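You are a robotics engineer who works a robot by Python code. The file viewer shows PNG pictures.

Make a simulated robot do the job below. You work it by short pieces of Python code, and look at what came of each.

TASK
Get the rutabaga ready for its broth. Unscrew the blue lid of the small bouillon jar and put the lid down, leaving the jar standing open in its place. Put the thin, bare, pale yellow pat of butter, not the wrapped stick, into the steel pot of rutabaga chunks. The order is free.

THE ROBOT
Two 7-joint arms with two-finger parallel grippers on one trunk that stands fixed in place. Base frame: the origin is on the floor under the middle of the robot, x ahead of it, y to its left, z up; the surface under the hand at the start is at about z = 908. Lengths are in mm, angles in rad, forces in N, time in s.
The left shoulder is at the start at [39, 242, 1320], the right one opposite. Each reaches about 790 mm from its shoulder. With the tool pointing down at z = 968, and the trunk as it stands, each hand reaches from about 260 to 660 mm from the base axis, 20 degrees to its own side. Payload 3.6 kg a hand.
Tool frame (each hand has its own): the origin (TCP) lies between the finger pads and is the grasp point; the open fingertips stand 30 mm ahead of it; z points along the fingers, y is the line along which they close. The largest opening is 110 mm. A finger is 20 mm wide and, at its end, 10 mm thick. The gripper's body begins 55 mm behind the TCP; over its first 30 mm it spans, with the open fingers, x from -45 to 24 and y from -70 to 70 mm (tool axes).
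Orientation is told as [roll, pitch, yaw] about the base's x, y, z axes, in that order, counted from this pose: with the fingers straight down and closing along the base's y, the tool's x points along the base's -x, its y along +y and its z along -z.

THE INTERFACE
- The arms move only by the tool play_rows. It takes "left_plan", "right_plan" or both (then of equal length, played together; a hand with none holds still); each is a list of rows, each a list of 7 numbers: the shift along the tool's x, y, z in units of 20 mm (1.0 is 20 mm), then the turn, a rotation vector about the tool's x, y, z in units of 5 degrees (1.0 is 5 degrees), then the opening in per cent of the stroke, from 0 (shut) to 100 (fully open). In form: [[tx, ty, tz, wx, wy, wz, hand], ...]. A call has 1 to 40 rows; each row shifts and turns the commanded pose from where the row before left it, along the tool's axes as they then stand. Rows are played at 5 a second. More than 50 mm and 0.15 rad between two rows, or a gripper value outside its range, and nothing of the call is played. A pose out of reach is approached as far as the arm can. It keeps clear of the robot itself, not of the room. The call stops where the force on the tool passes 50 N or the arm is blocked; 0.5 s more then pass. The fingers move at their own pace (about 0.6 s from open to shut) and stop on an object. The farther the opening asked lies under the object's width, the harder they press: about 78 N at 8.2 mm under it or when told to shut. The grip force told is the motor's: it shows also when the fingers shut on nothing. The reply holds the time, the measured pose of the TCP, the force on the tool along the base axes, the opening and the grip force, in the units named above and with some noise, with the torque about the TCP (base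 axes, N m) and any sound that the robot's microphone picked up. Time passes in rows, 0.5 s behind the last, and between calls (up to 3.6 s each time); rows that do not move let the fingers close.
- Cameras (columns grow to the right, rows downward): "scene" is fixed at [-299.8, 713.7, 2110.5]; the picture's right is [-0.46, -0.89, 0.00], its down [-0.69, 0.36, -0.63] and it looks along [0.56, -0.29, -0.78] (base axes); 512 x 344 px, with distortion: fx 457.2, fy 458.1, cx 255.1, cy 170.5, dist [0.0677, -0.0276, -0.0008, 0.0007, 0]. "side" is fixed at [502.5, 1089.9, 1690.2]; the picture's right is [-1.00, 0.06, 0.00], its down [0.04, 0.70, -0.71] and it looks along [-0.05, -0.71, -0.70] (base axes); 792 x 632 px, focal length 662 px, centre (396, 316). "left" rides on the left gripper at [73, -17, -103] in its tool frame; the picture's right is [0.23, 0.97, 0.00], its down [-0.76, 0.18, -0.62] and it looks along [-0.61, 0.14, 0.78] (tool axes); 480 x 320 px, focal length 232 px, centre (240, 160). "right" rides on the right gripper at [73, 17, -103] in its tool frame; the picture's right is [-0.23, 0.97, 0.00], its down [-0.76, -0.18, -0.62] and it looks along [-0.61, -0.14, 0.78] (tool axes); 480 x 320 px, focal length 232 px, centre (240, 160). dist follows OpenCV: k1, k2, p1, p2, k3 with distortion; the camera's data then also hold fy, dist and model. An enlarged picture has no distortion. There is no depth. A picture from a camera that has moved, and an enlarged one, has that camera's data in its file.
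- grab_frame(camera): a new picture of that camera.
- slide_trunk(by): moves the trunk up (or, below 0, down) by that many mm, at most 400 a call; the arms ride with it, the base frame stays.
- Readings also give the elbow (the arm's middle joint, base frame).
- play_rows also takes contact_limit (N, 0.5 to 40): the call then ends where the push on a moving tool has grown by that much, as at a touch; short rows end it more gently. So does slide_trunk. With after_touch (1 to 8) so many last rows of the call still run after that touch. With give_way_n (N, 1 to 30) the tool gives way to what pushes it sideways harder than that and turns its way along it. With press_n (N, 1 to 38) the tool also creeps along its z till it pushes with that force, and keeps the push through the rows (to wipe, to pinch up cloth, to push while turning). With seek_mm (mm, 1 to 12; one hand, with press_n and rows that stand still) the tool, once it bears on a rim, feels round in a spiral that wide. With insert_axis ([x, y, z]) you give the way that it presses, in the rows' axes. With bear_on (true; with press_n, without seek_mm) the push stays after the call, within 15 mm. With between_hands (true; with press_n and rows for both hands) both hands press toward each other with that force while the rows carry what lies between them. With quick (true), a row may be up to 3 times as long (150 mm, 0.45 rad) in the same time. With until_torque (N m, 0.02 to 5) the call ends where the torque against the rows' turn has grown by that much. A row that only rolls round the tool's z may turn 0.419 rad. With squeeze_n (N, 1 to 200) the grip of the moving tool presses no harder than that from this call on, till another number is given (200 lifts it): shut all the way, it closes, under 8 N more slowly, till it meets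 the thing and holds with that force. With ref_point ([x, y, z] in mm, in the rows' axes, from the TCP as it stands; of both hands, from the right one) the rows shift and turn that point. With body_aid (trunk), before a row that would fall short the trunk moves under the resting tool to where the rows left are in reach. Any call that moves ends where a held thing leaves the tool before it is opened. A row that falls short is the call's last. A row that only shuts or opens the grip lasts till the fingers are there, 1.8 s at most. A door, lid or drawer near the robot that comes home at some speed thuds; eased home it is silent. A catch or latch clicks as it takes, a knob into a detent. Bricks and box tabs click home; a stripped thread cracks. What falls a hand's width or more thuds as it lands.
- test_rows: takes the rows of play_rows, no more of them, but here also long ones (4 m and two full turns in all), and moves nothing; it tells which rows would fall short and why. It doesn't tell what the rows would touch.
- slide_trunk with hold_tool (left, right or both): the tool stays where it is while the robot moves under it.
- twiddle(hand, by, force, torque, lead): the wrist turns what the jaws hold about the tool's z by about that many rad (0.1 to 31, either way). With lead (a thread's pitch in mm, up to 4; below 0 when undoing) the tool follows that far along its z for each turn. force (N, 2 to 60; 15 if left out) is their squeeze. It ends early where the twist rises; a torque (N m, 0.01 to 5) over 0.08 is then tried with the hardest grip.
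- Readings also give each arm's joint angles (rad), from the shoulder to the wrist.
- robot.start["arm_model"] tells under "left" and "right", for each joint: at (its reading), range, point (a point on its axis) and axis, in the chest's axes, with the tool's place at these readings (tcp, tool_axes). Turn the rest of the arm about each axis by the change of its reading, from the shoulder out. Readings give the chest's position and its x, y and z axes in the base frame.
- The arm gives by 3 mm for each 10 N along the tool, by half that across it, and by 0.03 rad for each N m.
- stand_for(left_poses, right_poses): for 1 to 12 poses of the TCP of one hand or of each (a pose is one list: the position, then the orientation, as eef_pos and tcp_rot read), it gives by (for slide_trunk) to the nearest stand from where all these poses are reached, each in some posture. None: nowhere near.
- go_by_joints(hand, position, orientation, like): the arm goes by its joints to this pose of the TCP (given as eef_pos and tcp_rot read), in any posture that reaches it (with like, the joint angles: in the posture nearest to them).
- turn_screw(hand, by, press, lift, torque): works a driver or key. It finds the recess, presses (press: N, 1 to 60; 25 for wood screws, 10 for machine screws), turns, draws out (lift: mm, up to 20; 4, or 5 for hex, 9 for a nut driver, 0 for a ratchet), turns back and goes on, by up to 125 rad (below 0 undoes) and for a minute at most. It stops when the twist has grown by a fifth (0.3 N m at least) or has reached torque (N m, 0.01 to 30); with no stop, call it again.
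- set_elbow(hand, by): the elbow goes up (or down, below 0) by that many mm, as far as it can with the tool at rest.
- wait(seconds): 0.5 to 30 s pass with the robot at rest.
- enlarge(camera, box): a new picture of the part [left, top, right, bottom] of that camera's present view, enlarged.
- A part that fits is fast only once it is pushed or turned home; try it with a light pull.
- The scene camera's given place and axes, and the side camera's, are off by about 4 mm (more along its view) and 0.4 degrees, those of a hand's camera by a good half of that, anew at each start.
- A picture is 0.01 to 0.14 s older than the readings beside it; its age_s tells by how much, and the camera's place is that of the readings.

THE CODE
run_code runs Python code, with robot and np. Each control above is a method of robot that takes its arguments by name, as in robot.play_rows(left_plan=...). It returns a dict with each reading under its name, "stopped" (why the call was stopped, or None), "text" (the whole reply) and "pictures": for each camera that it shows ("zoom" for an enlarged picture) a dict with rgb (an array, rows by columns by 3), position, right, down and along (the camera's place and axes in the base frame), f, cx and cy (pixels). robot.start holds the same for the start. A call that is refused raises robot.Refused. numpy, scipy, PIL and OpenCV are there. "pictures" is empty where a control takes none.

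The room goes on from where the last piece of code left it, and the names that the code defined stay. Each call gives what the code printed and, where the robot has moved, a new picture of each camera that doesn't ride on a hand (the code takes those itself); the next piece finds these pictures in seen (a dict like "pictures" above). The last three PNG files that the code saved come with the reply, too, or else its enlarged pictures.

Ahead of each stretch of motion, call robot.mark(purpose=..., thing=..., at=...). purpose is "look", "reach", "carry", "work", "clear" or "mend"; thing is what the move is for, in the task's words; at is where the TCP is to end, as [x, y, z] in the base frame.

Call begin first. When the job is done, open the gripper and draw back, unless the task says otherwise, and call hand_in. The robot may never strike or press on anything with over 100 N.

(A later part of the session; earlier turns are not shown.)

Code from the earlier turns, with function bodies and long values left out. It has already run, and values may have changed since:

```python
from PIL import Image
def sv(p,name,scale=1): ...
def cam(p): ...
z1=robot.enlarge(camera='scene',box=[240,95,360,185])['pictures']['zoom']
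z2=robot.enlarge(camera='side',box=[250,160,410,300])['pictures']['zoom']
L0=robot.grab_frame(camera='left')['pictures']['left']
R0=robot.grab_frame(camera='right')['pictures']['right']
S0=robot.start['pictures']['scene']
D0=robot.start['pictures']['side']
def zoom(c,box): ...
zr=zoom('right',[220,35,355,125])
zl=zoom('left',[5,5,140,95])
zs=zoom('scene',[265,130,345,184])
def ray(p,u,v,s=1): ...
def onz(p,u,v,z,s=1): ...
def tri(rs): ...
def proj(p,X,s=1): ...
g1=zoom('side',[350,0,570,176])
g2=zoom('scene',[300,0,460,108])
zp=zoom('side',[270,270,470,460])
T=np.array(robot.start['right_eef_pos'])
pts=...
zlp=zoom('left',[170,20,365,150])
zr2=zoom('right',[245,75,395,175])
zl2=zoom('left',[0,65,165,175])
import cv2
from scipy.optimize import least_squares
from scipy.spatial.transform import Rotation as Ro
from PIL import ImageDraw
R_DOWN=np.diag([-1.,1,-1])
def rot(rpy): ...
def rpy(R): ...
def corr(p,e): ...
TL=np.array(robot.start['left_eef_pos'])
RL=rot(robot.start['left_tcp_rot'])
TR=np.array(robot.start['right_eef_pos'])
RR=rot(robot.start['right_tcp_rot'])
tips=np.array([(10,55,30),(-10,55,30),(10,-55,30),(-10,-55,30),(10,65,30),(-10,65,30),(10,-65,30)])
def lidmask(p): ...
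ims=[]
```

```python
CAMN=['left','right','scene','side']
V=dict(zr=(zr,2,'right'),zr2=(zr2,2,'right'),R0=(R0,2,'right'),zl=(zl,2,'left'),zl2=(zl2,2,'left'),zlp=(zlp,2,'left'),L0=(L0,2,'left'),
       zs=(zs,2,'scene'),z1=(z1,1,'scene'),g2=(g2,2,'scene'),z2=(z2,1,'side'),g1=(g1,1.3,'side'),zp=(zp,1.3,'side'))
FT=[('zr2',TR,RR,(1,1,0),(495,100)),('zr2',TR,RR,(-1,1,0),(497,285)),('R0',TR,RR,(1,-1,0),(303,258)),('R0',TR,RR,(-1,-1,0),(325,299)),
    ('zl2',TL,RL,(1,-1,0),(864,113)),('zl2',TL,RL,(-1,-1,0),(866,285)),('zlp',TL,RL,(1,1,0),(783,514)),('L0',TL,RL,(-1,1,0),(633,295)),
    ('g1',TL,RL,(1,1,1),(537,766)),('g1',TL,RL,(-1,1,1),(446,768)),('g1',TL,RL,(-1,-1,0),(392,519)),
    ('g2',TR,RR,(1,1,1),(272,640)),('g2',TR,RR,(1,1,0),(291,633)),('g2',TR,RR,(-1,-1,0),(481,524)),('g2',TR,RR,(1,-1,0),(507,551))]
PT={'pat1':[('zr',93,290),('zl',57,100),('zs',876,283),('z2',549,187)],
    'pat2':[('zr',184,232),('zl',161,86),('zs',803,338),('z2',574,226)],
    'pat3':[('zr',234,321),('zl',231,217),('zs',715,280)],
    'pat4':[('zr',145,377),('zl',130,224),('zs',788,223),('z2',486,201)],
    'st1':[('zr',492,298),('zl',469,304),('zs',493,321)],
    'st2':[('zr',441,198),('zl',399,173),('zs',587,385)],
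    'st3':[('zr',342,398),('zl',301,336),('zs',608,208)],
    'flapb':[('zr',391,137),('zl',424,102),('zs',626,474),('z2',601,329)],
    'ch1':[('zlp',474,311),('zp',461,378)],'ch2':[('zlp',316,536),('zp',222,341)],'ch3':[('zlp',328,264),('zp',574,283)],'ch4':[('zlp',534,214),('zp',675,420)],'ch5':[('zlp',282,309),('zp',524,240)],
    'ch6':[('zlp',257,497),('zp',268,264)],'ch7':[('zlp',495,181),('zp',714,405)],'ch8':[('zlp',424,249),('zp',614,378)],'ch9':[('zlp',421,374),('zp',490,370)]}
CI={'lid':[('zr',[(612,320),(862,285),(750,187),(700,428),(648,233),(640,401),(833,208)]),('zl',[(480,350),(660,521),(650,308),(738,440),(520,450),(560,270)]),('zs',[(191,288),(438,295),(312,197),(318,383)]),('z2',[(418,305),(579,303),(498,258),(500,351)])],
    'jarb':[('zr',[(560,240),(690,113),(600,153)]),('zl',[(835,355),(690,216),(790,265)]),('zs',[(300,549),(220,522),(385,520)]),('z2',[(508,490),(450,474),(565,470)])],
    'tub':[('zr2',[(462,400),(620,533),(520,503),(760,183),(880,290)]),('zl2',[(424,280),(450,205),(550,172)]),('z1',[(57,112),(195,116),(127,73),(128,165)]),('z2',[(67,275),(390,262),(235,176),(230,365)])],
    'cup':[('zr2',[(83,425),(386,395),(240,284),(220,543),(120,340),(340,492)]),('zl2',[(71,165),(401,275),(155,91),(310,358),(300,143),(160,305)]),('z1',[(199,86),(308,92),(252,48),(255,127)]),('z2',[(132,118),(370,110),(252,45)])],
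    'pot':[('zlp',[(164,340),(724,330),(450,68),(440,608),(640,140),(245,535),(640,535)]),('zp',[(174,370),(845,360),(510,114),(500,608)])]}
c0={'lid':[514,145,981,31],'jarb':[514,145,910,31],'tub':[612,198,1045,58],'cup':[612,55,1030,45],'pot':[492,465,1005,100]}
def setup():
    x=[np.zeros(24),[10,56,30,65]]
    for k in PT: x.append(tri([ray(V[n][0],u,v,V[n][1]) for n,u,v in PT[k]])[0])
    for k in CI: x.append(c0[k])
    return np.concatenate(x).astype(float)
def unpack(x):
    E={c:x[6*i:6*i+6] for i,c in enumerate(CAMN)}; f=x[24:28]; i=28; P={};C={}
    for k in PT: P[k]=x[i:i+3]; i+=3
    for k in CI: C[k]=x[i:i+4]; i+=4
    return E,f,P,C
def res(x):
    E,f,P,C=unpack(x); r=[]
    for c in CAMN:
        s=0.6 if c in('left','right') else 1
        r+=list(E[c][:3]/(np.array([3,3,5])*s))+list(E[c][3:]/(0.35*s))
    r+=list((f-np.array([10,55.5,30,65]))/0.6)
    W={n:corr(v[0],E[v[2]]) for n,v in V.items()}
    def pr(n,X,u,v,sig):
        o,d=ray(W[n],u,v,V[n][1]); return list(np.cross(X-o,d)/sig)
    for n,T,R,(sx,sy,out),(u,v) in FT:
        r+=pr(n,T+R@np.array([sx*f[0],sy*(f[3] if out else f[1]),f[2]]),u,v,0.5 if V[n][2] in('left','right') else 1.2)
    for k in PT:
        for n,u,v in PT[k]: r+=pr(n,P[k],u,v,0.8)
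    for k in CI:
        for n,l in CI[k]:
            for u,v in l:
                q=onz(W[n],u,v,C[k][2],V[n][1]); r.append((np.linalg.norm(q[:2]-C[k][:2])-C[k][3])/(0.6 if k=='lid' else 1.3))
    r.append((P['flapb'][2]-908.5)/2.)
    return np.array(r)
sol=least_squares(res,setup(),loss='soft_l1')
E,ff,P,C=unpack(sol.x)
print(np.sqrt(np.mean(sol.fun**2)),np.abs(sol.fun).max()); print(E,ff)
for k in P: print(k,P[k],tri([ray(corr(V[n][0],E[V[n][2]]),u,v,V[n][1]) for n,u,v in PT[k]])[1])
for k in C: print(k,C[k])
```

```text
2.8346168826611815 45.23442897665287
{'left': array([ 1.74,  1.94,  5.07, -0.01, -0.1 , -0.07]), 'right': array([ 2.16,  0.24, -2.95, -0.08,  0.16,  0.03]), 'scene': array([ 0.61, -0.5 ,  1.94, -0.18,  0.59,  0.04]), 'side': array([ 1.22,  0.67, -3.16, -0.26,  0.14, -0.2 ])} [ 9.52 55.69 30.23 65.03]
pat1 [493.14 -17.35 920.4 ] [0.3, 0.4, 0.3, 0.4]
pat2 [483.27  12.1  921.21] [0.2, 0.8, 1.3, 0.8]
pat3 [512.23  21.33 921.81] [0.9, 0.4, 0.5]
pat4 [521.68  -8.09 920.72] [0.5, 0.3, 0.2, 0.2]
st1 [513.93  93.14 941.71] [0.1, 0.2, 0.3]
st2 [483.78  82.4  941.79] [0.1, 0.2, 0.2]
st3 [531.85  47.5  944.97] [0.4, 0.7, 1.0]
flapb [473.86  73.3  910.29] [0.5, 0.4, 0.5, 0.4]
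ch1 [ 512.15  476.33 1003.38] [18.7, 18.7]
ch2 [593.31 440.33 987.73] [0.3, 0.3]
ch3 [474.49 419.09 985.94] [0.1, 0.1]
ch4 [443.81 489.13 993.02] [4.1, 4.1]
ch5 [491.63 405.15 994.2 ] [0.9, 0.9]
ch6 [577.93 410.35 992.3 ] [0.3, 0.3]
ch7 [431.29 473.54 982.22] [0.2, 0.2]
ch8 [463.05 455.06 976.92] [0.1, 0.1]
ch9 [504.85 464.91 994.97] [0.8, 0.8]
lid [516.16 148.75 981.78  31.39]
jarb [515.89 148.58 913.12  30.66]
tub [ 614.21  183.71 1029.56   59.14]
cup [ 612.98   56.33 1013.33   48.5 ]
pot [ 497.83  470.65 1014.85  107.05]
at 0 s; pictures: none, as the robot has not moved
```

```python
for k in ('ch1','ch4'): PT.pop(k)
sol=least_squares(res,setup(),loss='soft_l1')
E,ff,P,C=unpack(sol.x)
print(np.sqrt(np.mean(sol.fun**2)),np.abs(sol.fun).max()); print(E,ff)
for k in P: print(k,P[k])
for k in C:
    print(k,C[k])
    for n,l in CI[k]:
        W=corr(V[n][0],E[V[n][2]]); print('   ',n,np.array([np.linalg.norm(onz(W,u,v,C[k][2],V[n][1])[:2]-C[k][:2])-C[k][3] for u,v in l]))
def circ(c,n=90):
    t=np.linspace(0,2*np.pi,n); return np.stack([c[0]+c[3]*np.cos(t),c[1]+c[3]*np.sin(t),np.full(n,c[2])],1)
def over(p,camn,polys,s=2,name=None):
    im=Image.fromarray(p['rgb']).resize((int(p['rgb'].shape[1]*s),int(p['rgb'].shape[0]*s)),Image.LANCZOS); d=ImageDraw.Draw(im); q=corr(p,E[camn])
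    for pl in polys:
        uv=proj(q,np.array(pl),s); d.line([tuple(a) for a in uv],fill=(255,0,0),width=1)
    if name: im.save(name)
    return im
pl=[circ(c) for c in C.values()]
over(z1,'scene',pl,2,'o1.png'); over(z2,'side',pl,1.2,'o2.png'); over(R0,'right',pl,2,'o3.png')
```

```text
0.6898328055340027 5.82004551458606
{'left': array([ 1.63,  2.  ,  4.6 , -0.01, -0.05, -0.08]), 'right': array([ 2.21,  0.25, -3.26, -0.09,  0.14,  0.03]), 'scene': array([ 0.49, -0.42,  1.64, -0.18,  0.6 ,  0.05]), 'side': array([ 0.67,  0.55, -3.35, -0.28,  0.15, -0.13])} [ 9.54 55.83 30.24 65.04]
pat1 [493.18 -17.42 920.29]
pat2 [483.3   12.04 921.1 ]
pat3 [512.32  21.26 921.69]
pat4 [521.73  -8.15 920.64]
st1 [513.97  93.13 941.67]
st2 [483.8   82.39 941.76]
st3 [531.93  47.45 944.88]
flapb [473.92  73.27 910.17]
ch2 [593.5  440.49 987.81]
ch3 [474.65 419.17 985.78]
ch5 [491.86 405.27 994.17]
ch6 [578.13 410.49 992.35]
ch7 [431.43 473.67 982.02]
ch8 [463.2  455.18 976.76]
ch9 [505.07 465.08 994.97]
lid [516.21 148.76 981.75  31.4 ]
    zr [ 0.03  0.15 -0.71  0.22  1.29 -0.15  0.15]
    zl [-0.03 -0.02 -1.51  0.34  0.34  0.28]
    zs [ 0.21 -0.05 -0.23  0.3 ]
    z2 [-0.02  0.17 -0.74 -2.06]
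jarb [515.97 148.61 913.17  30.73]
    zr [0.21 0.15 0.17]
    zl [0.02 0.29 0.16]
    zs [-0.38 -0.33 -0.89]
    z2 [ 0.57 -0.32  0.22]
tub [ 614.27  183.73 1029.67   59.15]
    zr2 [ 1.56  0.84 -0.75  2.36 -0.11]
    zl2 [-0.02  0.15 -0.11]
    z1 [ 0.87 -0.08 -1.37 -7.57]
    z2 [ 0.28  0.23 -0.51 -0.62]
cup [ 613.02   56.33 1013.38   48.51]
    zr2 [-0.59 -0.9   0.61  0.92 -0.11 -1.27]
    zl2 [-0.77  2.44 -0.06 -0.4   0.51  0.7 ]
    z1 [-0.4  -0.68  0.87  0.59]
    z2 [-0.72 -0.62  0.98]
pot [ 497.9   470.79 1014.83  107.11]
    zlp [ 0.8  -0.69  0.8   0.03 -0.92 -0.56  4.36]
    zp [-0.16  0.34 -0.64 -0.36]
at 0 s; pictures: o1.png, o2.png, o3.png
```

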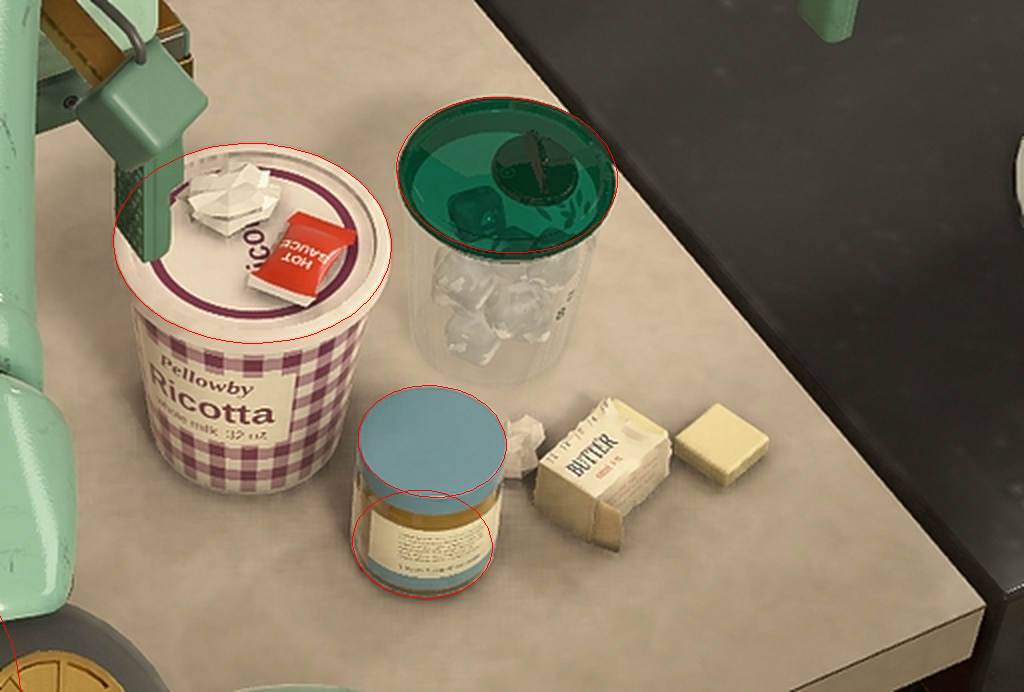

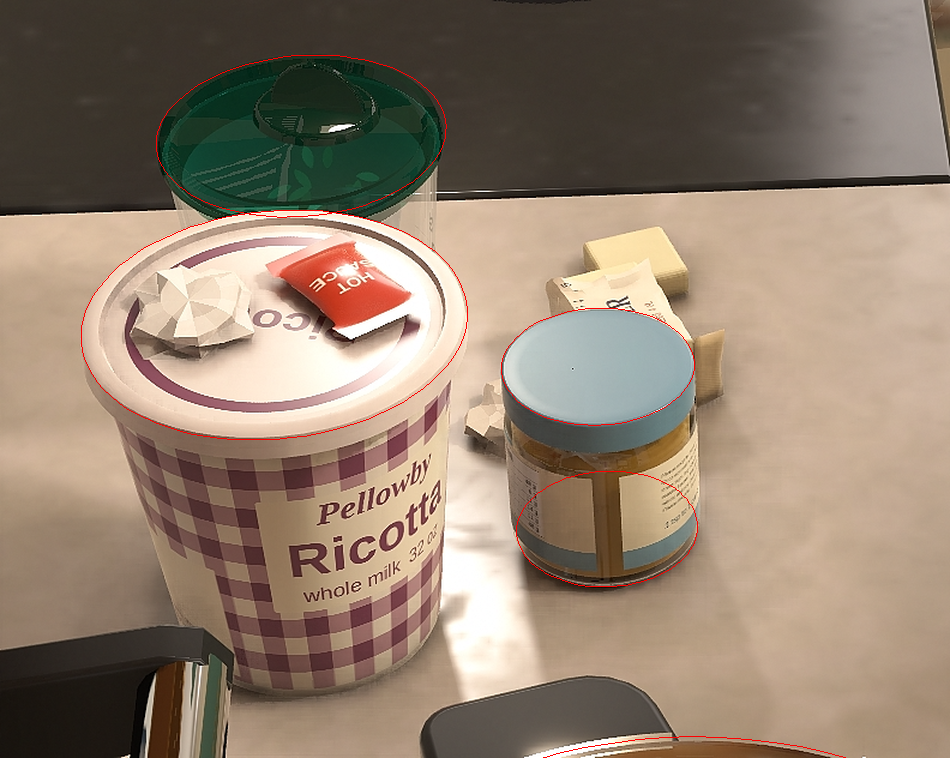

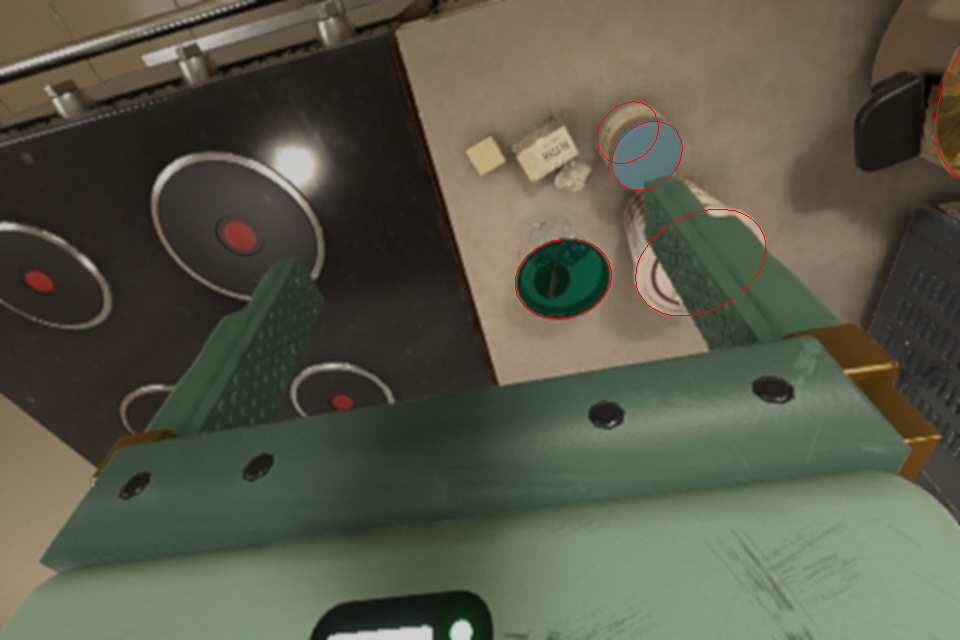

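```python
JAR=np.array([516.1,148.7])
def Rside(h,t):
    h=np.radians(h);t=np.radians(t)
    z=np.array([np.cos(h)*np.cos(t),np.sin(h)*np.cos(t),-np.sin(t)]); y=np.array([-np.sin(h),np.cos(h),0]); return np.stack([np.cross(y,z),y,z],1)
def Rdown(yaw): return rot([0,0,np.radians(yaw)])
def pose(p,R): return [float(a) for a in list(p)+list(rpy(R))]
def holdp(h,t,zc=943,back=15):
    R=Rside(h,t); return np.array([*JAR,zc])-back*R[:,2],R
def sf(**k):
    try:
        r=robot.stand_for(**k); return r['text']
    except robot.Refused as e: return 'REF '+str(e)
top=[pose([*JAR,z],Rdown(y)) for y,z in ((-20,999),(20,999),(60,999),(20,1040))]
print('R top',sf(right_poses=top)); print('L top',sf(left_poses=top))
for h in (-10,0,10,20,30):
    print('R hold',h,sf(right_poses=[pose(*holdp(h,12)),pose(*holdp(h,12,back=90))]))
for h in (-10,-20,-30):
    print('L hold',h,sf(left_poses=[pose(*holdp(h,12)),pose(*holdp(h,12,back=90))]))
print('both A',sf(left_poses=top,right_poses=[pose(*holdp(5,12)),pose(*holdp(5,12,back=90))]))
print('both B',sf(right_poses=top,left_poses=[pose(*holdp(-25,12)),pose(*holdp(-25,12,back=90))]))
PAT=np.mean([P['pat%d'%i] for i in (1,2,3,4)],0); print(PAT)
for y in (-72,18,108):
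    print('pat',y,sf(left_poses=[pose([*PAT[:2],940],Rdown(y)),pose([498,470,1040],Rdown(y))]),'|',sf(right_poses=[pose([*PAT[:2],940],Rdown(y)),pose([490,430,1040],Rdown(y))]))
```

```text
R top by: None
L top by: -100.0
R hold -10 by: None
R hold 0 by: None
R hold 10 by: -100.0
R hold 20 by: -100.0
R hold 30 by: -100.0
L hold -10 by: 0.0
L hold -20 by: 0.0
L hold -30 by: 0.0
both A by: -200.0
both B by: None
[502.63   1.93 920.93]
pat -72 by: -100.0 | by: None
pat 18 by: -100.0 | by: None
pat 108 by: 0.0 | by: None
at 0 s; pictures: scene, side
```

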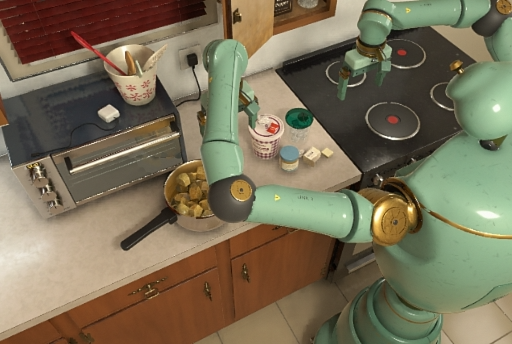

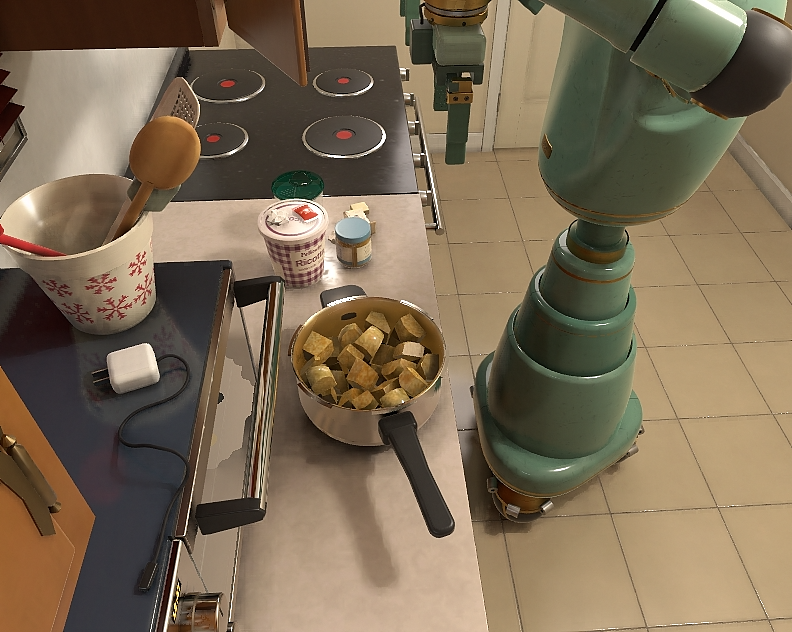

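```python
W={n:corr(v[0],E[v[2]]) for n,v in V.items()}
def ry(n,u,v): return ray(W[n],u,v,V[n][1])
def ontool(n,u,v,T,R,ax,val):
    o,d=ry(n,u,v); o=R.T@(o-T); d=R.T@d; return o+d*(val-o[ax])/d[ax]
print('finger',[ontool('zr2',u,v,TR,RR,0,9.5) for u,v in [(495,100),(600,88),(700,205),(785,208),(885,315),(958,380)]])
print('gold',[ontool('R0',u,v,TR,RR,0,11.5) for u,v in [(857,325),(895,367),(938,437)]])
print('rail',[ontool('R0',u,v,TR,RR,0,22) for u,v in [(812,337),(905,452),(130,442),(42,560)]])
print('g1 side',[ontool('g1',u,v,TL,RL,1,60) for u,v in [(618,393),(405,399),(627,303),(637,185),(402,185)]])
print('g1 box',[ontool('g1',u,v,TL,RL,1,25) for u,v in [(290,299),(384,299),(288,140)]],[ontool('g1',u,v,TL,RL,1,-25) for u,v in [(281,90)]],[ontool('g1',u,v,TL,RL,1,13) for u,v in [(290,299),(288,140)]],[ontool('g1',u,v,TL,RL,1,-13) for u,v in [(281,90)]])
print('g2 body',[ontool('g2',u,v,TR,RR,0,23) for u,v in [(350,443),(352,395),(590,310),(585,360),(342,488)]])
print('g2 cam',[ontool('g2',u,v,TR,RR,0,90) for u,v in [(530,462),(582,452),(584,393),(528,420)]])
print('wad',tri([ry('zr',538,357),ry('zl',500,400)]),tri([ry('zr',408,400),ry('zl',447,385),ry('zs',499,262)]),[onz(W['zr'],u,v,920,2) for u,v in [(538,357),(478,317),(408,400),(495,432),(475,385)]])
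print('wad top',tri([ry('zr',477,387),ry('zs',452,283)]))
print('helper',[onz(W['zlp'],u,v,1000,2) for u,v in [(55,325),(80,290),(75,445),(165,280)]],[onz(W['zp'],u,v,1000,1.3) for u,v in [(445,65),(305,97)]])
print('lid bottom edge', [tri([ry(n,u,v),(np.array([*(JAR+31.4*(W[n]['position'][:2]-JAR)/np.linalg.norm(W[n]['position'][:2]-JAR)),0]),np.array([0,0,1.]))]) for n,u,v in [('zs',316,411),('zs',316,383),('zs',313,438),('z2',502,378),('z2',501,353),('z2',503,398)]])
for n,pp in [('zs',[(183,400),(433,380)]),('z2',[(420,370),(583,380)])]:
    for u,v in pp:
        o,d=ry(n,u,v); d2=d[:2]/np.linalg.norm(d[:2]); w=JAR-o[:2]; print('body r',d2[0]*w[1]-d2[1]*w[0])
print('pat bottom',tri([ry('zs',802,364),(np.array([*P['pat2'][:2],0]),np.array([0,0,1.]))]), 'stick bottom',tri([ry('zs',482,395),(np.array([*P['st1'][:2],0]),np.array([0,0,1.]))]))
print('door corner',tri([ray(corr(D0,E['side']),305,87),ray(corr(S0,E['scene']),585,180,2.5)]))
AM=robot.start['arm_model']
def fk(h,q,full=False):
    m=AM[h]; R=np.eye(3); t=np.zeros(3); pts=[]
    for i in range(7):
        p=np.array(m['point'][i]); a=np.array(m['axis'][i]); a=a/np.linalg.norm(a)
        pts.append(R@p+t)
        Ri=Ro.from_rotvec(a*(q[i]-m['at'][i])).as_matrix()
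        t=R@(p-Ri@p)+t; R=R@Ri
    T=R@np.array(m['tcp'])+t; Q=R@np.array(m['tool_axes']).T
    return (T,Q,pts) if full else (T,Q)
st=robot.start
CH=np.array(st['chest position']); CA=np.array(st['chest axes']).T
for h in('left','right'):
    T,Q=fk(h,st[h+'_joint angles']); print(CH+CA@T,CA@Q)
for h in (0,5,10,15):
  for t in (15,18):
    print(h,t,sf(left_poses=[pose([*JAR,z],Rdown(y)) for y,z in ((-25,999),(65,999),(20,1040))]+[pose([*PAT[:2],940],Rdown(-72)),pose([498,470,1040],Rdown(-40))],right_poses=[pose(*holdp(h,t,940,18)),pose(*holdp(h,t,940,80))]))
```

```text
finger [array([ 9.5 , 56.03, 31.1 ]), array([ 9.5 , 64.9 , 28.97]), array([ 9.5 , 64.83,  4.98]), array([ 9.5 , 70.06,  2.02]), array([  9.5 ,  69.92, -14.31]), array([  9.5 ,  70.48, -22.81])]
gold [array([ 11.5 ,  70.71, -43.54]), array([ 11.5 ,  70.22, -53.49]), array([ 11.5 ,  67.45, -65.98])]
rail [array([ 22.  ,  55.83, -54.52]), array([ 22.  ,  55.35, -73.6 ]), array([ 22.  , -55.58, -53.4 ]), array([ 22.  , -56.54, -73.51])]
g1 side [array([ 21.99,  60.  , -57.17]), array([-23.64,  60.  , -57.08]), array([ 22.01,  60.  , -76.79]), array([  21.66,   60.  , -101.3 ]), array([ -26.37,   60.  , -102.39])]
g1 box [array([-45.43,  25.  , -63.91]), array([-24.76,  25.  , -63.39]), array([-46.56,  25.  , -98.18])] [array([-43.9 , -25.  , -89.72])] [array([-44.35,  13.  , -58.6 ]), array([-45.49,  13.  , -93.49])] [array([-44.94, -13.  , -94.22])]
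g2 body [array([ 23.  ,  58.01, -78.79]), array([  23.  ,   62.15, -103.01]), array([  23.  ,  -50.3 , -103.74]), array([ 23.  , -55.3 , -78.31]), array([ 23.  ,  57.15, -56.48])]
g2 cam [array([  90.  ,   31.27, -107.9 ]), array([  90.  ,    6.01, -103.16]), array([  90.  ,   13.74, -132.85]), array([  90.  ,   38.05, -129.5 ])]
wad (array([532.4, 103.1, 951.7]), [2.6, 2.6]) (array([548.1,  68. , 918.1]), [0.3, 0.4, 0.6]) [array([543.09, 107.8 , 920.  ]), array([526.96,  91.48, 920.  ]), array([547.6 ,  68.09, 920.  ]), array([563.87,  92.97, 920.  ]), array([547.49,  88.49, 920.  ])]
wad top (array([543.6,  87.5, 925.8]), [2.1, 2.1])
helper [array([ 516.89,  320.1 , 1000.  ]), array([ 500.94,  328.39, 1000.  ]), array([ 566.55,  332.01, 1000.  ]), array([ 489.73,  359.5 , 1000.  ])] [array([ 516.5 ,  321.09, 1000.  ]), array([ 566.67,  335.18, 1000.  ])]
lid bottom edge [(array([489.3, 165.2, 970.7]), [1.6, 1.6]), (array([489.6, 165.5, 981.6]), [1.3, 1.3]), (array([489.4, 165.2, 960. ]), [1.6, 1.6]), (array([515.7, 180.1, 970.2]), [0.1, 0.1]), (array([515.6, 180.1, 982.3]), [0.0, 0.0]), (array([515.7, 180.1, 960.3]), [0.1, 0.1])]
body r -31.450776963338285
body r 32.577967164203244
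body r -32.496841876936415
body r 32.16556654985872
pat bottom (array([483.2,  11.9, 912.5]), [0.2, 0.2]) stick bottom (array([513.9,  93.1, 911.3]), [0.1, 0.1])
door corner (array([ 566.1,  315.5, 1328.7]), [6.6, 6.6])
[ 396.59  408.38 1337.2 ] [[-1.  0. -0.]
 [ 0.  1. -0.]
 [ 0. -0. -1.]]
[ 410.58   13.63 1303.34] [[-1. -0. -0.]
 [-0.  1.  0.]
 [ 0.  0. -1.]]
0 15 by: None
0 18 by: None
5 15 by: -100.0
5 18 by: -100.0
10 15 by: -100.0
10 18 by: -100.0
15 15 by: -100.0
15 18 by: -100.0
at 0 s; pictures: scene, side
```

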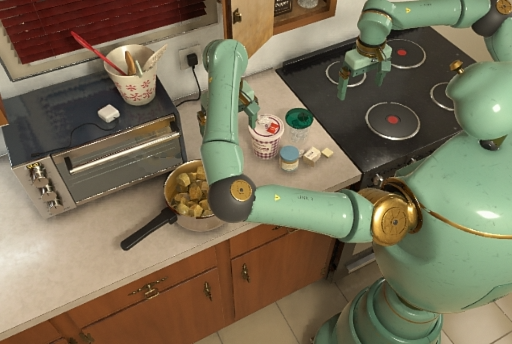

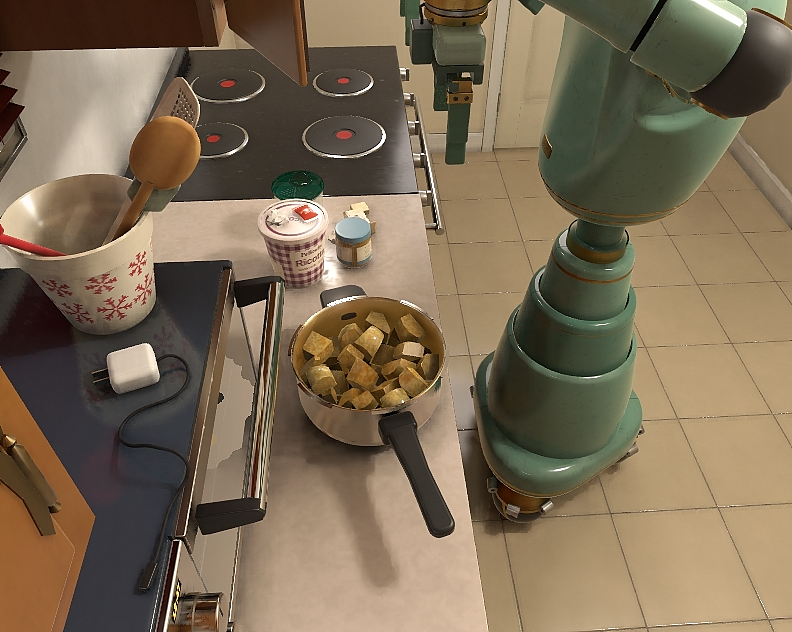

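```python
d1=zoom('scene',[180,0,340,108]); sv(d1,'d1.png',2)
d2=zoom('side',[170,0,370,160]); sv(d2,'d2.png',1)
```

```text
at 0 s; pictures: d1.png, d2.png
```

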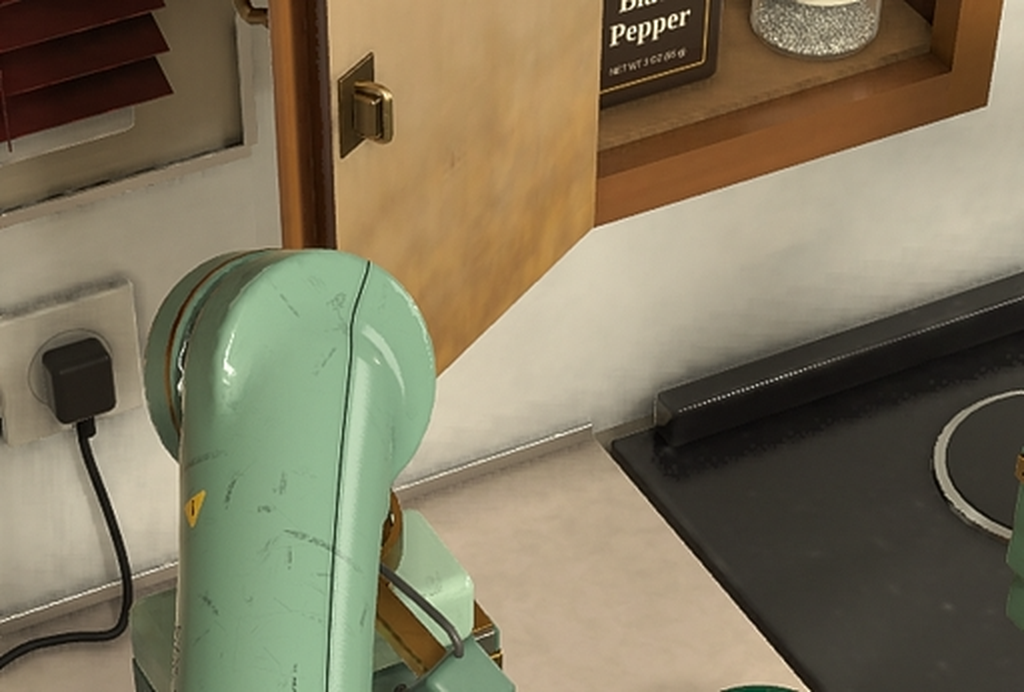

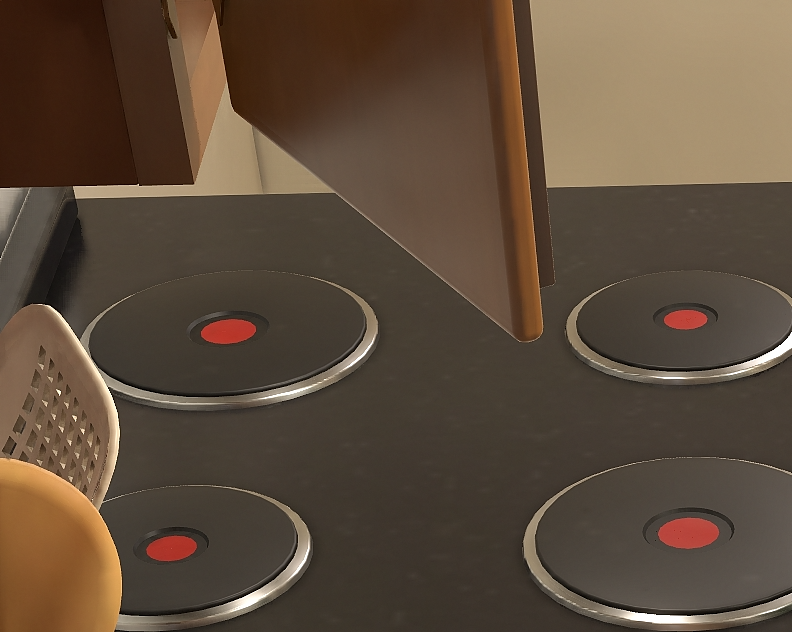

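```python
d1c=corr(d1,E['scene']); d2c=corr(d2,E['side'])
def vint(rside,rscene):
    o,d=rside; o2,dd=rscene; n=np.array([-dd[1],dd[0],0]); return o+d*((o2-o)@n)/(d@n)
dc=vint(ray(d2c,535,341),ray(d1c,303,240,2)); print('door corner',dc, vint(ray(d2c,553,286),ray(d1c,335,240,2)))
print('hinge',onz(d2c,236,110,dc[2]),onz(d1c,594,228,dc[2]+5,2),onz(d1c,440,373,dc[2]+5,2),'cab',onz(d2c,193,184,dc[2]-10),onz(d1c,988,105,dc[2]-10,2))
D0c=corr(D0,E['side']); S0c=corr(S0,E['scene'])
print('oven handle',tri([ray(D0c,278,281),ray(S0c,446,338,2.5)]),tri([ray(D0c,258,500),ray(S0c,178,428,2.5)]))
def ik(h,T,R,q0,ch=None,ca=None,w=0.02):
    ch=CH if ch is None else ch; ca=CA if ca is None else ca
    rg=np.array(AM[h]['range']); q0=np.clip(q0,rg[:,0]+1e-3,rg[:,1]-1e-3)
    def f(q):
        t,Q=fk(h,q); return np.concatenate([(ch+ca@t-T)/100,Ro.from_matrix(ca@Q@R.T).as_rotvec()*2,w*(q-q0)])
    s=least_squares(f,q0,bounds=(rg[:,0],rg[:,1])); return s.x,np.linalg.norm(s.fun[:3])*100,np.linalg.norm(s.fun[3:6])/2
from scipy.spatial.transform import Slerp
def track(h,q,poses,dz,n=12):
    ch=CH+[0,0,dz]; t,Q=fk(h,q); T0=ch+CA@t; Q0=CA@Q
    for T,R in poses:
        sl=Slerp([0,1],Ro.from_matrix([Q0,R])); me=0
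        for a in np.linspace(0,1,n+1)[1:]:
            q,e,er=ik(h,T0+(T-T0)*a,sl(a).as_matrix(),q,ch); me=max(me,e)
        pts=fk(h,q,True)[2]; print('  ',h,q,'err %.1f %.3f max %.1f'%(e,er,me),'elbow',(ch+CA@pts[3]).round(),'wrist',(ch+CA@pts[5]).round()); T0,Q0=T,R
    return q
for dz in (-100,-150,-200):
    print(dz)
    track('right',np.array(st['right_joint angles']),[holdp(8,18,940,90),holdp(8,18,940,18)],dz)
    track('left',np.array(st['left_joint angles']),[(np.array([*JAR,1060]),Rdown(-25)),(np.array([*JAR,1000]),Rdown(-25)),(np.array([*JAR,1000]),Rdown(65)),(np.array([455,235,940]),Rdown(0)),(np.array([*PAT[:2],940]),Rdown(-72)),(np.array([498,470,1030]),Rdown(-30))],dz)
```

```text
door corner [ 561.15  331.76 1331.15] [ 554.94  321.41 1343.46]
hinge [ 671.75  147.57 1331.15] [ 658.33  147.99 1336.15] [ 598.32  255.32 1336.15] cab [ 683.72  185.63 1321.15] [ 677.55  -76.24 1321.15]
oven handle (array([ 603.4,  479.6, 1148.9]), [4.5, 4.5]) (array([ 602.7,  780.7, 1154.3]), [3.1, 3.1])
-100
   right [ 1.91 -0.4  -2.27  1.68 -2.86  1.55 -1.24] err 19.6 0.205 max 19.6 elbow [ 312.  -99. 1280.] wrist [ 278.  104. 1076.]
   right [ 1.77 -0.4  -2.35  1.39 -2.86  1.35 -1.27] err 15.9 0.181 max 19.2 elbow [ 318. -101. 1241.] wrist [ 342.  113. 1047.]
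   left [ 1.83  0.49 -1.8   1.46  2.32 -1.77  1.05] err 0.0 0.000 max 0.0 elbow [ 323.  363. 1274.] wrist [ 516.  149. 1250.]
   left [ 1.72  0.49 -1.81  1.46  2.17 -1.66  1.01] err 0.0 0.000 max 0.0 elbow [ 328.  363. 1240.] wrist [ 516.  149. 1190.]
   left [ 1.9   0.42 -2.1   1.46  2.29 -1.42  2.45] err 0.0 0.000 max 0.0 elbow [ 327.  346. 1286.] wrist [ 516.  149. 1190.]
   left [ 1.73  0.78 -2.    1.77  1.98 -1.42  1.38] err 0.0 0.000 max 0.0 elbow [ 280.  441. 1234.] wrist [ 455.  235. 1130.]
   left [ 1.55  0.09 -1.77  1.19  2.06 -1.62  0.34] err 0.0 0.000 max 0.0 elbow [ 351.  241. 1192.] wrist [ 503.    2. 1130.]
   left [ 1.77  1.08 -1.8   1.31  2.23 -1.8   0.26] err 0.0 0.000 max 0.0 elbow [ 211.  503. 1240.] wrist [ 498.  470. 1220.]
-150
   right [ 2.02 -0.4  -2.22  1.75 -2.86  1.61 -1.24] err 13.3 0.129 max 13.3 elbow [ 302.  -98. 1263.] wrist [ 268.  105. 1059.]
   right [ 1.89 -0.4  -2.31  1.48 -2.86  1.42 -1.27] err 10.5 0.114 max 13.0 elbow [ 314. -100. 1225.] wrist [ 333.  115. 1032.]
   left [ 1.93  0.48 -1.78  1.43  2.44 -1.87  1.07] err 0.0 0.000 max 0.0 elbow [ 318.  360. 1251.] wrist [ 516.  149. 1250.]
   left [ 1.81  0.49 -1.79  1.46  2.29 -1.75  1.05] err 0.0 0.000 max 0.0 elbow [ 324.  364. 1218.] wrist [ 516.  149. 1190.]
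   left [ 2.01  0.42 -2.12  1.46  2.42 -1.49  2.44] err 0.0 0.000 max 0.0 elbow [ 318.  345. 1269.] wrist [ 516.  149. 1190.]
   left [ 1.84  0.8  -1.99  1.81  2.1  -1.52  1.41] err 0.0 0.000 max 0.0 elbow [ 274.  446. 1210.] wrist [ 455.  235. 1130.]
   left [ 1.64  0.11 -1.73  1.23  2.16 -1.71  0.39] err 0.0 0.000 max 0.0 elbow [ 353.  246. 1170.] wrist [ 503.    2. 1130.]
   left [ 1.87  1.07 -1.79  1.29  2.32 -1.96  0.33] err 0.0 0.000 max 0.0 elbow [ 211.  502. 1207.] wrist [ 498.  470. 1220.]
-200
   right [ 2.13 -0.4  -2.16  1.79 -2.86  1.68 -1.27] err 5.5 0.049 max 5.5 elbow [ 290.  -97. 1241.] wrist [ 258.  108. 1039.]
   right [ 2.   -0.4  -2.27  1.54 -2.86  1.48 -1.28] err 4.2 0.043 max 5.3 elbow [ 305.  -99. 1205.] wrist [ 325.  118. 1015.]
   left [ 2.02  0.45 -1.78  1.36  2.57 -1.98  1.1 ] err 0.0 0.000 max 0.0 elbow [ 312.  353. 1227.] wrist [ 516.  149. 1250.]
   left [ 1.9   0.48 -1.78  1.43  2.41 -1.85  1.07] err 0.0 0.000 max 0.0 elbow [ 320.  361. 1194.] wrist [ 516.  149. 1190.]
   left [ 2.12  0.4  -2.14  1.44  2.55 -1.56  2.43] err 0.0 0.000 max 0.0 elbow [ 308.  341. 1249.] wrist [ 516.  149. 1190.]
   left [ 1.95  0.8  -1.98  1.81  2.24 -1.62  1.43] err 0.0 0.000 max 0.0 elbow [ 267.  448. 1186.] wrist [ 455.  235. 1130.]
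   left [ 1.72  0.11 -1.69  1.24  2.26 -1.81  0.43] err 0.0 0.000 max 0.0 elbow [ 351.  248. 1147.] wrist [ 503.    2. 1130.]
   left [ 1.97  1.04 -1.78  1.24  2.43 -2.11  0.4 ] err 0.0 0.000 max 0.0 elbow [ 213.  497. 1176.] wrist [ 498.  470. 1220.]
at 0 s; pictures: none, as the robot has not moved
```

```python
rng=np.random.default_rng(0)
def allik(h,T,R,dz,n=60):
    rg=np.array(AM[h]['range']); out=[]; ch=CH+[0,0,dz]
    for i in range(n):
        q,e,er=ik(h,T,R,rng.uniform(rg[:,0],rg[:,1]),ch,w=0.002)
        if e<0.5 and er<0.005:
            el=ch+CA@fk(h,q,True)[2][3]; out.append((q,el))
    out.sort(key=lambda a:(a[0][5]>0,a[1][2])); return out
for dz in (-150,-220):
    print(dz)
    for q,el in allik('right',*holdp(8,18,940,18),dz): print(q,el.round())
```

```text
-150
[ 0.41 -0.4  -0.85  1.45 -0.52 -1.24  1.19] [155. -99. 916.]
[ 0.41 -0.4  -0.85  1.45 -0.52 -1.24  1.19] [155. -99. 916.]
[ 0.41 -0.4  -0.85  1.45 -0.52 -1.24  1.19] [155. -99. 916.]
[ 0.41 -0.4  -0.85  1.45 -0.52 -1.24  1.19] [155. -99. 916.]
[ 0.42 -0.4  -0.86  1.45 -0.51 -1.25  1.19] [ 156. -100.  916.]
[ 0.43 -0.39 -0.87  1.45 -0.5  -1.26  1.21] [ 159. -103.  917.]
[ 0.59 -0.28 -1.04  1.45 -0.29 -1.44  1.43] [ 200. -130.  926.]
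[ 0.59 -0.28 -1.05  1.45 -0.28 -1.44  1.44] [ 202. -131.  927.]
[ 0.89 -0.17 -1.36  1.45  0.09 -1.67  1.83] [ 269. -162.  973.]
[ 0.97 -0.15 -1.45  1.45  0.19 -1.71  1.92] [ 283. -165.  989.]
[ 1.14 -0.15 -1.63  1.45  0.39 -1.78  2.13] [ 308. -167. 1028.]
[ 1.22 -0.15 -1.7   1.45  0.47 -1.79  2.21] [ 317. -165. 1046.]
[ 1.46 -0.22 -1.96  1.45  0.72 -1.77  2.47] [ 332. -148. 1110.]
[ 1.49 -0.23 -1.99  1.45  0.75 -1.76  2.51] [ 333. -144. 1120.]
[ 1.59 -0.28 -2.1   1.45  0.84 -1.72  2.6 ] [ 331. -131. 1146.]
[ 1.77 -0.4  -2.29  1.45  0.99 -1.61  2.75] [ 318. -100. 1191.]
[ 0.41 -0.4  -0.85  1.45  1.93  1.24 -2.64] [155. -99. 916.]
[ 0.41 -0.4  -0.85  1.45  1.93  1.24 -2.64] [155. -99. 916.]
[ 0.41 -0.4  -0.85  1.45  1.93  1.24 -2.64] [155. -99. 916.]
[ 0.41 -0.4  -0.85  1.45  1.93  1.24 -2.64] [155. -99. 916.]
[ 0.68 -0.24 -1.14  1.45  2.08  1.52 -2.48] [ 222. -143.  936.]
[ 1.54 -0.25 -2.04  1.45  2.86  1.75 -1.67] [ 333. -138. 1132.]
-220
[ 0.57 -0.4  -0.9   1.55 -0.28 -1.5   1.2 ] [191. -99. 867.]
[ 0.57 -0.4  -0.9   1.55 -0.28 -1.5   1.2 ] [191. -99. 867.]
[ 0.57 -0.4  -0.9   1.55 -0.28 -1.5   1.2 ] [191. -99. 867.]
[ 0.57 -0.4  -0.9   1.55 -0.28 -1.5   1.2 ] [191. -99. 867.]
[ 0.57 -0.4  -0.9   1.55 -0.28 -1.5   1.2 ] [191. -99. 867.]
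[ 0.57 -0.4  -0.9   1.55 -0.28 -1.5   1.2 ] [191. -99. 867.]
[ 0.57 -0.4  -0.9   1.55 -0.28 -1.5   1.2 ] [191. -99. 867.]
[ 0.57 -0.4  -0.9   1.55 -0.28 -1.5   1.2 ] [191. -99. 867.]
[ 0.57 -0.4  -0.9   1.55 -0.28 -1.5   1.2 ] [192. -99. 867.]
[ 0.57 -0.4  -0.9   1.55 -0.28 -1.5   1.2 ] [192. -99. 867.]
[ 0.57 -0.4  -0.9   1.55 -0.28 -1.5   1.2 ] [192. -99. 867.]
[ 0.57 -0.4  -0.9   1.55 -0.28 -1.5   1.2 ] [192. -99. 867.]
[ 0.57 -0.4  -0.9   1.55 -0.28 -1.5   1.2 ] [192. -99. 867.]
[ 0.57 -0.4  -0.9   1.55 -0.28 -1.5   1.2 ] [192. -99. 867.]
[ 0.57 -0.4  -0.9   1.55 -0.28 -1.5   1.21] [192. -99. 867.]
[ 0.69 -0.32 -1.01  1.55 -0.11 -1.63  1.38] [ 224. -121.  878.]
[ 0.77 -0.27 -1.09  1.55 -0.01 -1.69  1.49] [ 243. -133.  889.]
[ 0.93 -0.21 -1.23  1.55  0.19 -1.8   1.7 ] [ 276. -151.  916.]
[ 1.62 -0.19 -1.87  1.55  0.89 -1.83  2.45] [ 340. -155. 1090.]
[ 1.73 -0.23 -1.97  1.55  0.97 -1.77  2.53] [ 336. -144. 1120.]
[ 0.57 -0.4  -0.9   1.55  1.99  1.5  -2.81] [191. -99. 867.]
[ 0.57 -0.4  -0.9   1.55  1.99  1.5  -2.81] [191. -99. 867.]
[ 0.57 -0.4  -0.9   1.55  1.99  1.5  -2.81] [192. -99. 867.]
[ 0.93 -0.21 -1.23  1.55  2.2   1.79 -2.57] [ 275. -151.  915.]
[ 1.28 -0.14 -1.55  1.55  2.5   1.9  -2.25] [ 326. -168.  997.]
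[ 1.39 -0.15 -1.66  1.55  2.62  1.9  -2.12] [ 335. -167. 1028.]
at 0 s; pictures: none, as the robot has not moved
```

```python
qR0=np.array(st['right_joint angles'])
for dz in (-150,-200):
  Tg,Rg=holdp(8,18,940,100); Tg=Tg+[0,-10,-dz+25]
  for q0 in ([1.1,-0.15,-1.5,1.7,2.45,1.85,-2.2],[1.1,-0.15,-1.5,1.7,0.3,-1.8,2.1]):
    q1,e,er=ik('right',Tg,Rg,np.array(q0)); print(dz,Tg,q1,e,er)
    for a in np.linspace(0,1,9):
        t,Q,pts=fk('right',qR0+(q1-qR0)*a,True); t=CH+CA@t; d=(Tg-TR)/np.linalg.norm(Tg-TR); s=np.clip((t-TR)@d,0,np.linalg.norm(Tg-TR))
        print('   ',t.round(),'off %.0f'%np.linalg.norm(t-TR-s*d),'z',(CA@Q)[:,2],'wr',(CH+CA@pts[5]).round(),'el',(CH+CA@pts[3]).round())
```

```text
-150 [ 421.92  125.46 1145.9 ] [ 1.25 -0.11 -1.68  1.82  2.26  2.27 -2.35] 0.0168333630707402 9.573962351824912e-05
    [ 411.   14. 1303.] off 1 z [-0.  0. -1.] wr [ 411.   13. 1493.] el [ 316. -259. 1467.]
    [ 298.   35. 1289.] off 115 z [-0.59  0.03 -0.81] wr [ 409.   30. 1443.] el [ 330. -249. 1437.]
    [ 219.   43. 1337.] off 196 z [-0.95 -0.01 -0.31] wr [ 400.   45. 1396.] el [ 341. -238. 1404.]
    [ 205.   46. 1410.] off 234 z [-0.95 -0.07  0.31] wr [ 385.   58. 1351.] el [ 348. -228. 1371.]
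    [ 254.   52. 1465.] off 228 z [-0.58 -0.1   0.81] wr [ 364.   70. 1311.] el [ 351. -218. 1337.]
    [ 341.   66. 1465.] off 184 z [ 0.02 -0.07  1.  ] wr [ 338.   80. 1276.] el [ 350. -208. 1304.]
    [ 423.   88. 1398.] off 122 z [ 0.6 -0.   0.8] wr [ 309.   88. 1246.] el [ 345. -198. 1270.]
    [ 457.  112. 1279.] off 79 z [0.95 0.09 0.3 ] wr [ 277.   95. 1222.] el [ 337. -188. 1238.]
    [ 422.  125. 1146.] off 0 z [ 0.94  0.13 -0.31] wr [ 243.  100. 1205.] el [ 324. -178. 1207.]
-150 [ 421.92  125.46 1145.9 ] [ 0.93 -0.12 -1.44  1.82  0.38 -2.15  2.02] 0.009295037579566214 4.925946679787296e-05
    [ 411.   14. 1303.] off 1 z [-0.  0. -1.] wr [ 411.   13. 1493.] el [ 316. -259. 1467.]
    [ 390.  100. 1261.] off 53 z [-0.11  0.36 -0.92] wr [ 410.   31. 1437.] el [ 335. -248. 1426.]
    [ 357.  181. 1259.] off 127 z [-0.23  0.71 -0.67] wr [ 401.   46. 1385.] el [ 347. -238. 1382.]
    [ 343.  238. 1285.] off 188 z [-0.22  0.94 -0.28] wr [ 384.   60. 1338.] el [ 352. -228. 1336.]
    [ 362.  261. 1312.] off 214 z [0.   1.   0.08] wr [ 362.   72. 1297.] el [ 350. -217. 1291.]
    [ 404.  253. 1308.] off 198 z [0.36 0.9  0.23] wr [ 334.   82. 1263.] el [ 342. -207. 1246.]
    [ 439.  221. 1265.] off 148 z [0.71 0.69 0.15] wr [ 305.   90. 1237.] el [ 326. -197. 1203.]
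    [ 446.  175. 1202.] off 77 z [ 0.91  0.41 -0.08] wr [ 274.   96. 1217.] el [ 305. -187. 1164.]
    [ 422.  125. 1146.] off 0 z [ 0.94  0.13 -0.31] wr [ 243.  100. 1205.] el [ 278. -177. 1128.]
-200 [ 421.92  125.46 1195.9 ] [ 1.42 -0.13 -1.64  1.87  2.38  2.36 -2.37] 0.019041219387275682 0.00010517264951495029
    [ 411.   14. 1303.] off 1 z [-0.  0. -1.] wr [ 411.   13. 1493.] el [ 316. -259. 1467.]
    [ 292.   34. 1297.] off 120 z [-0.59  0.02 -0.81] wr [ 404.   31. 1451.] el [ 328. -248. 1443.]
    [ 211.   40. 1353.] off 207 z [-0.95 -0.04 -0.31] wr [ 391.   47. 1412.] el [ 338. -237. 1417.]
    [ 195.   40. 1434.] off 254 z [-0.94 -0.11  0.31] wr [ 374.   61. 1375.] el [ 344. -227. 1390.]
    [ 245.   45. 1496.] off 256 z [-0.57 -0.15  0.81] wr [ 353.   73. 1342.] el [ 349. -216. 1363.]
    [ 334.   61. 1502.] off 219 z [ 0.03 -0.11  0.99] wr [ 329.   83. 1313.] el [ 350. -205. 1336.]
    [ 417.   87. 1440.] off 156 z [ 0.61 -0.02  0.8 ] wr [ 302.   91. 1289.] el [ 349. -194. 1309.]
    [ 454.  113. 1326.] off 94 z [0.95 0.09 0.3 ] wr [ 273.   96. 1269.] el [ 345. -184. 1282.]
    [ 422.  125. 1196.] off 0 z [ 0.94  0.13 -0.31] wr [ 243.  100. 1255.] el [ 338. -173. 1256.]
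-200 [ 421.92  125.46 1195.9 ] [ 0.95 -0.17 -1.33  1.87  0.45 -2.25  1.95] 0.012694105356180782 7.55406218684247e-05
    [ 411.   14. 1303.] off 1 z [-0.  0. -1.] wr [ 411.   13. 1493.] el [ 316. -259. 1467.]
    [ 384.  106. 1267.] off 51 z [-0.11  0.38 -0.92] wr [ 405.   34. 1441.] el [ 334. -246. 1427.]
    [ 344.  191. 1274.] off 127 z [-0.25  0.73 -0.63] wr [ 392.   52. 1394.] el [ 346. -234. 1384.]
    [ 326.  247. 1313.] off 193 z [-0.24  0.95 -0.21] wr [ 372.   67. 1353.] el [ 351. -222. 1340.]
    [ 347.  266. 1350.] off 222 z [-0.01  0.99  0.16] wr [ 348.   79. 1320.] el [ 350. -210. 1295.]
    [ 392.  255. 1352.] off 204 z [0.37 0.88 0.31] wr [ 321.   88. 1293.] el [ 342. -197. 1252.]
    [ 431.  221. 1312.] off 150 z [0.72 0.66 0.2 ] wr [ 294.   95. 1274.] el [ 327. -185. 1210.]
    [ 441.  175. 1249.] off 75 z [ 0.92  0.4  -0.06] wr [ 267.   99. 1261.] el [ 307. -173. 1172.]
    [ 422.  125. 1196.] off 0 z [ 0.94  0.13 -0.31] wr [ 243.  100. 1255.] el [ 281. -162. 1137.]
at 0 s; pictures: none, as the robot has not moved
```

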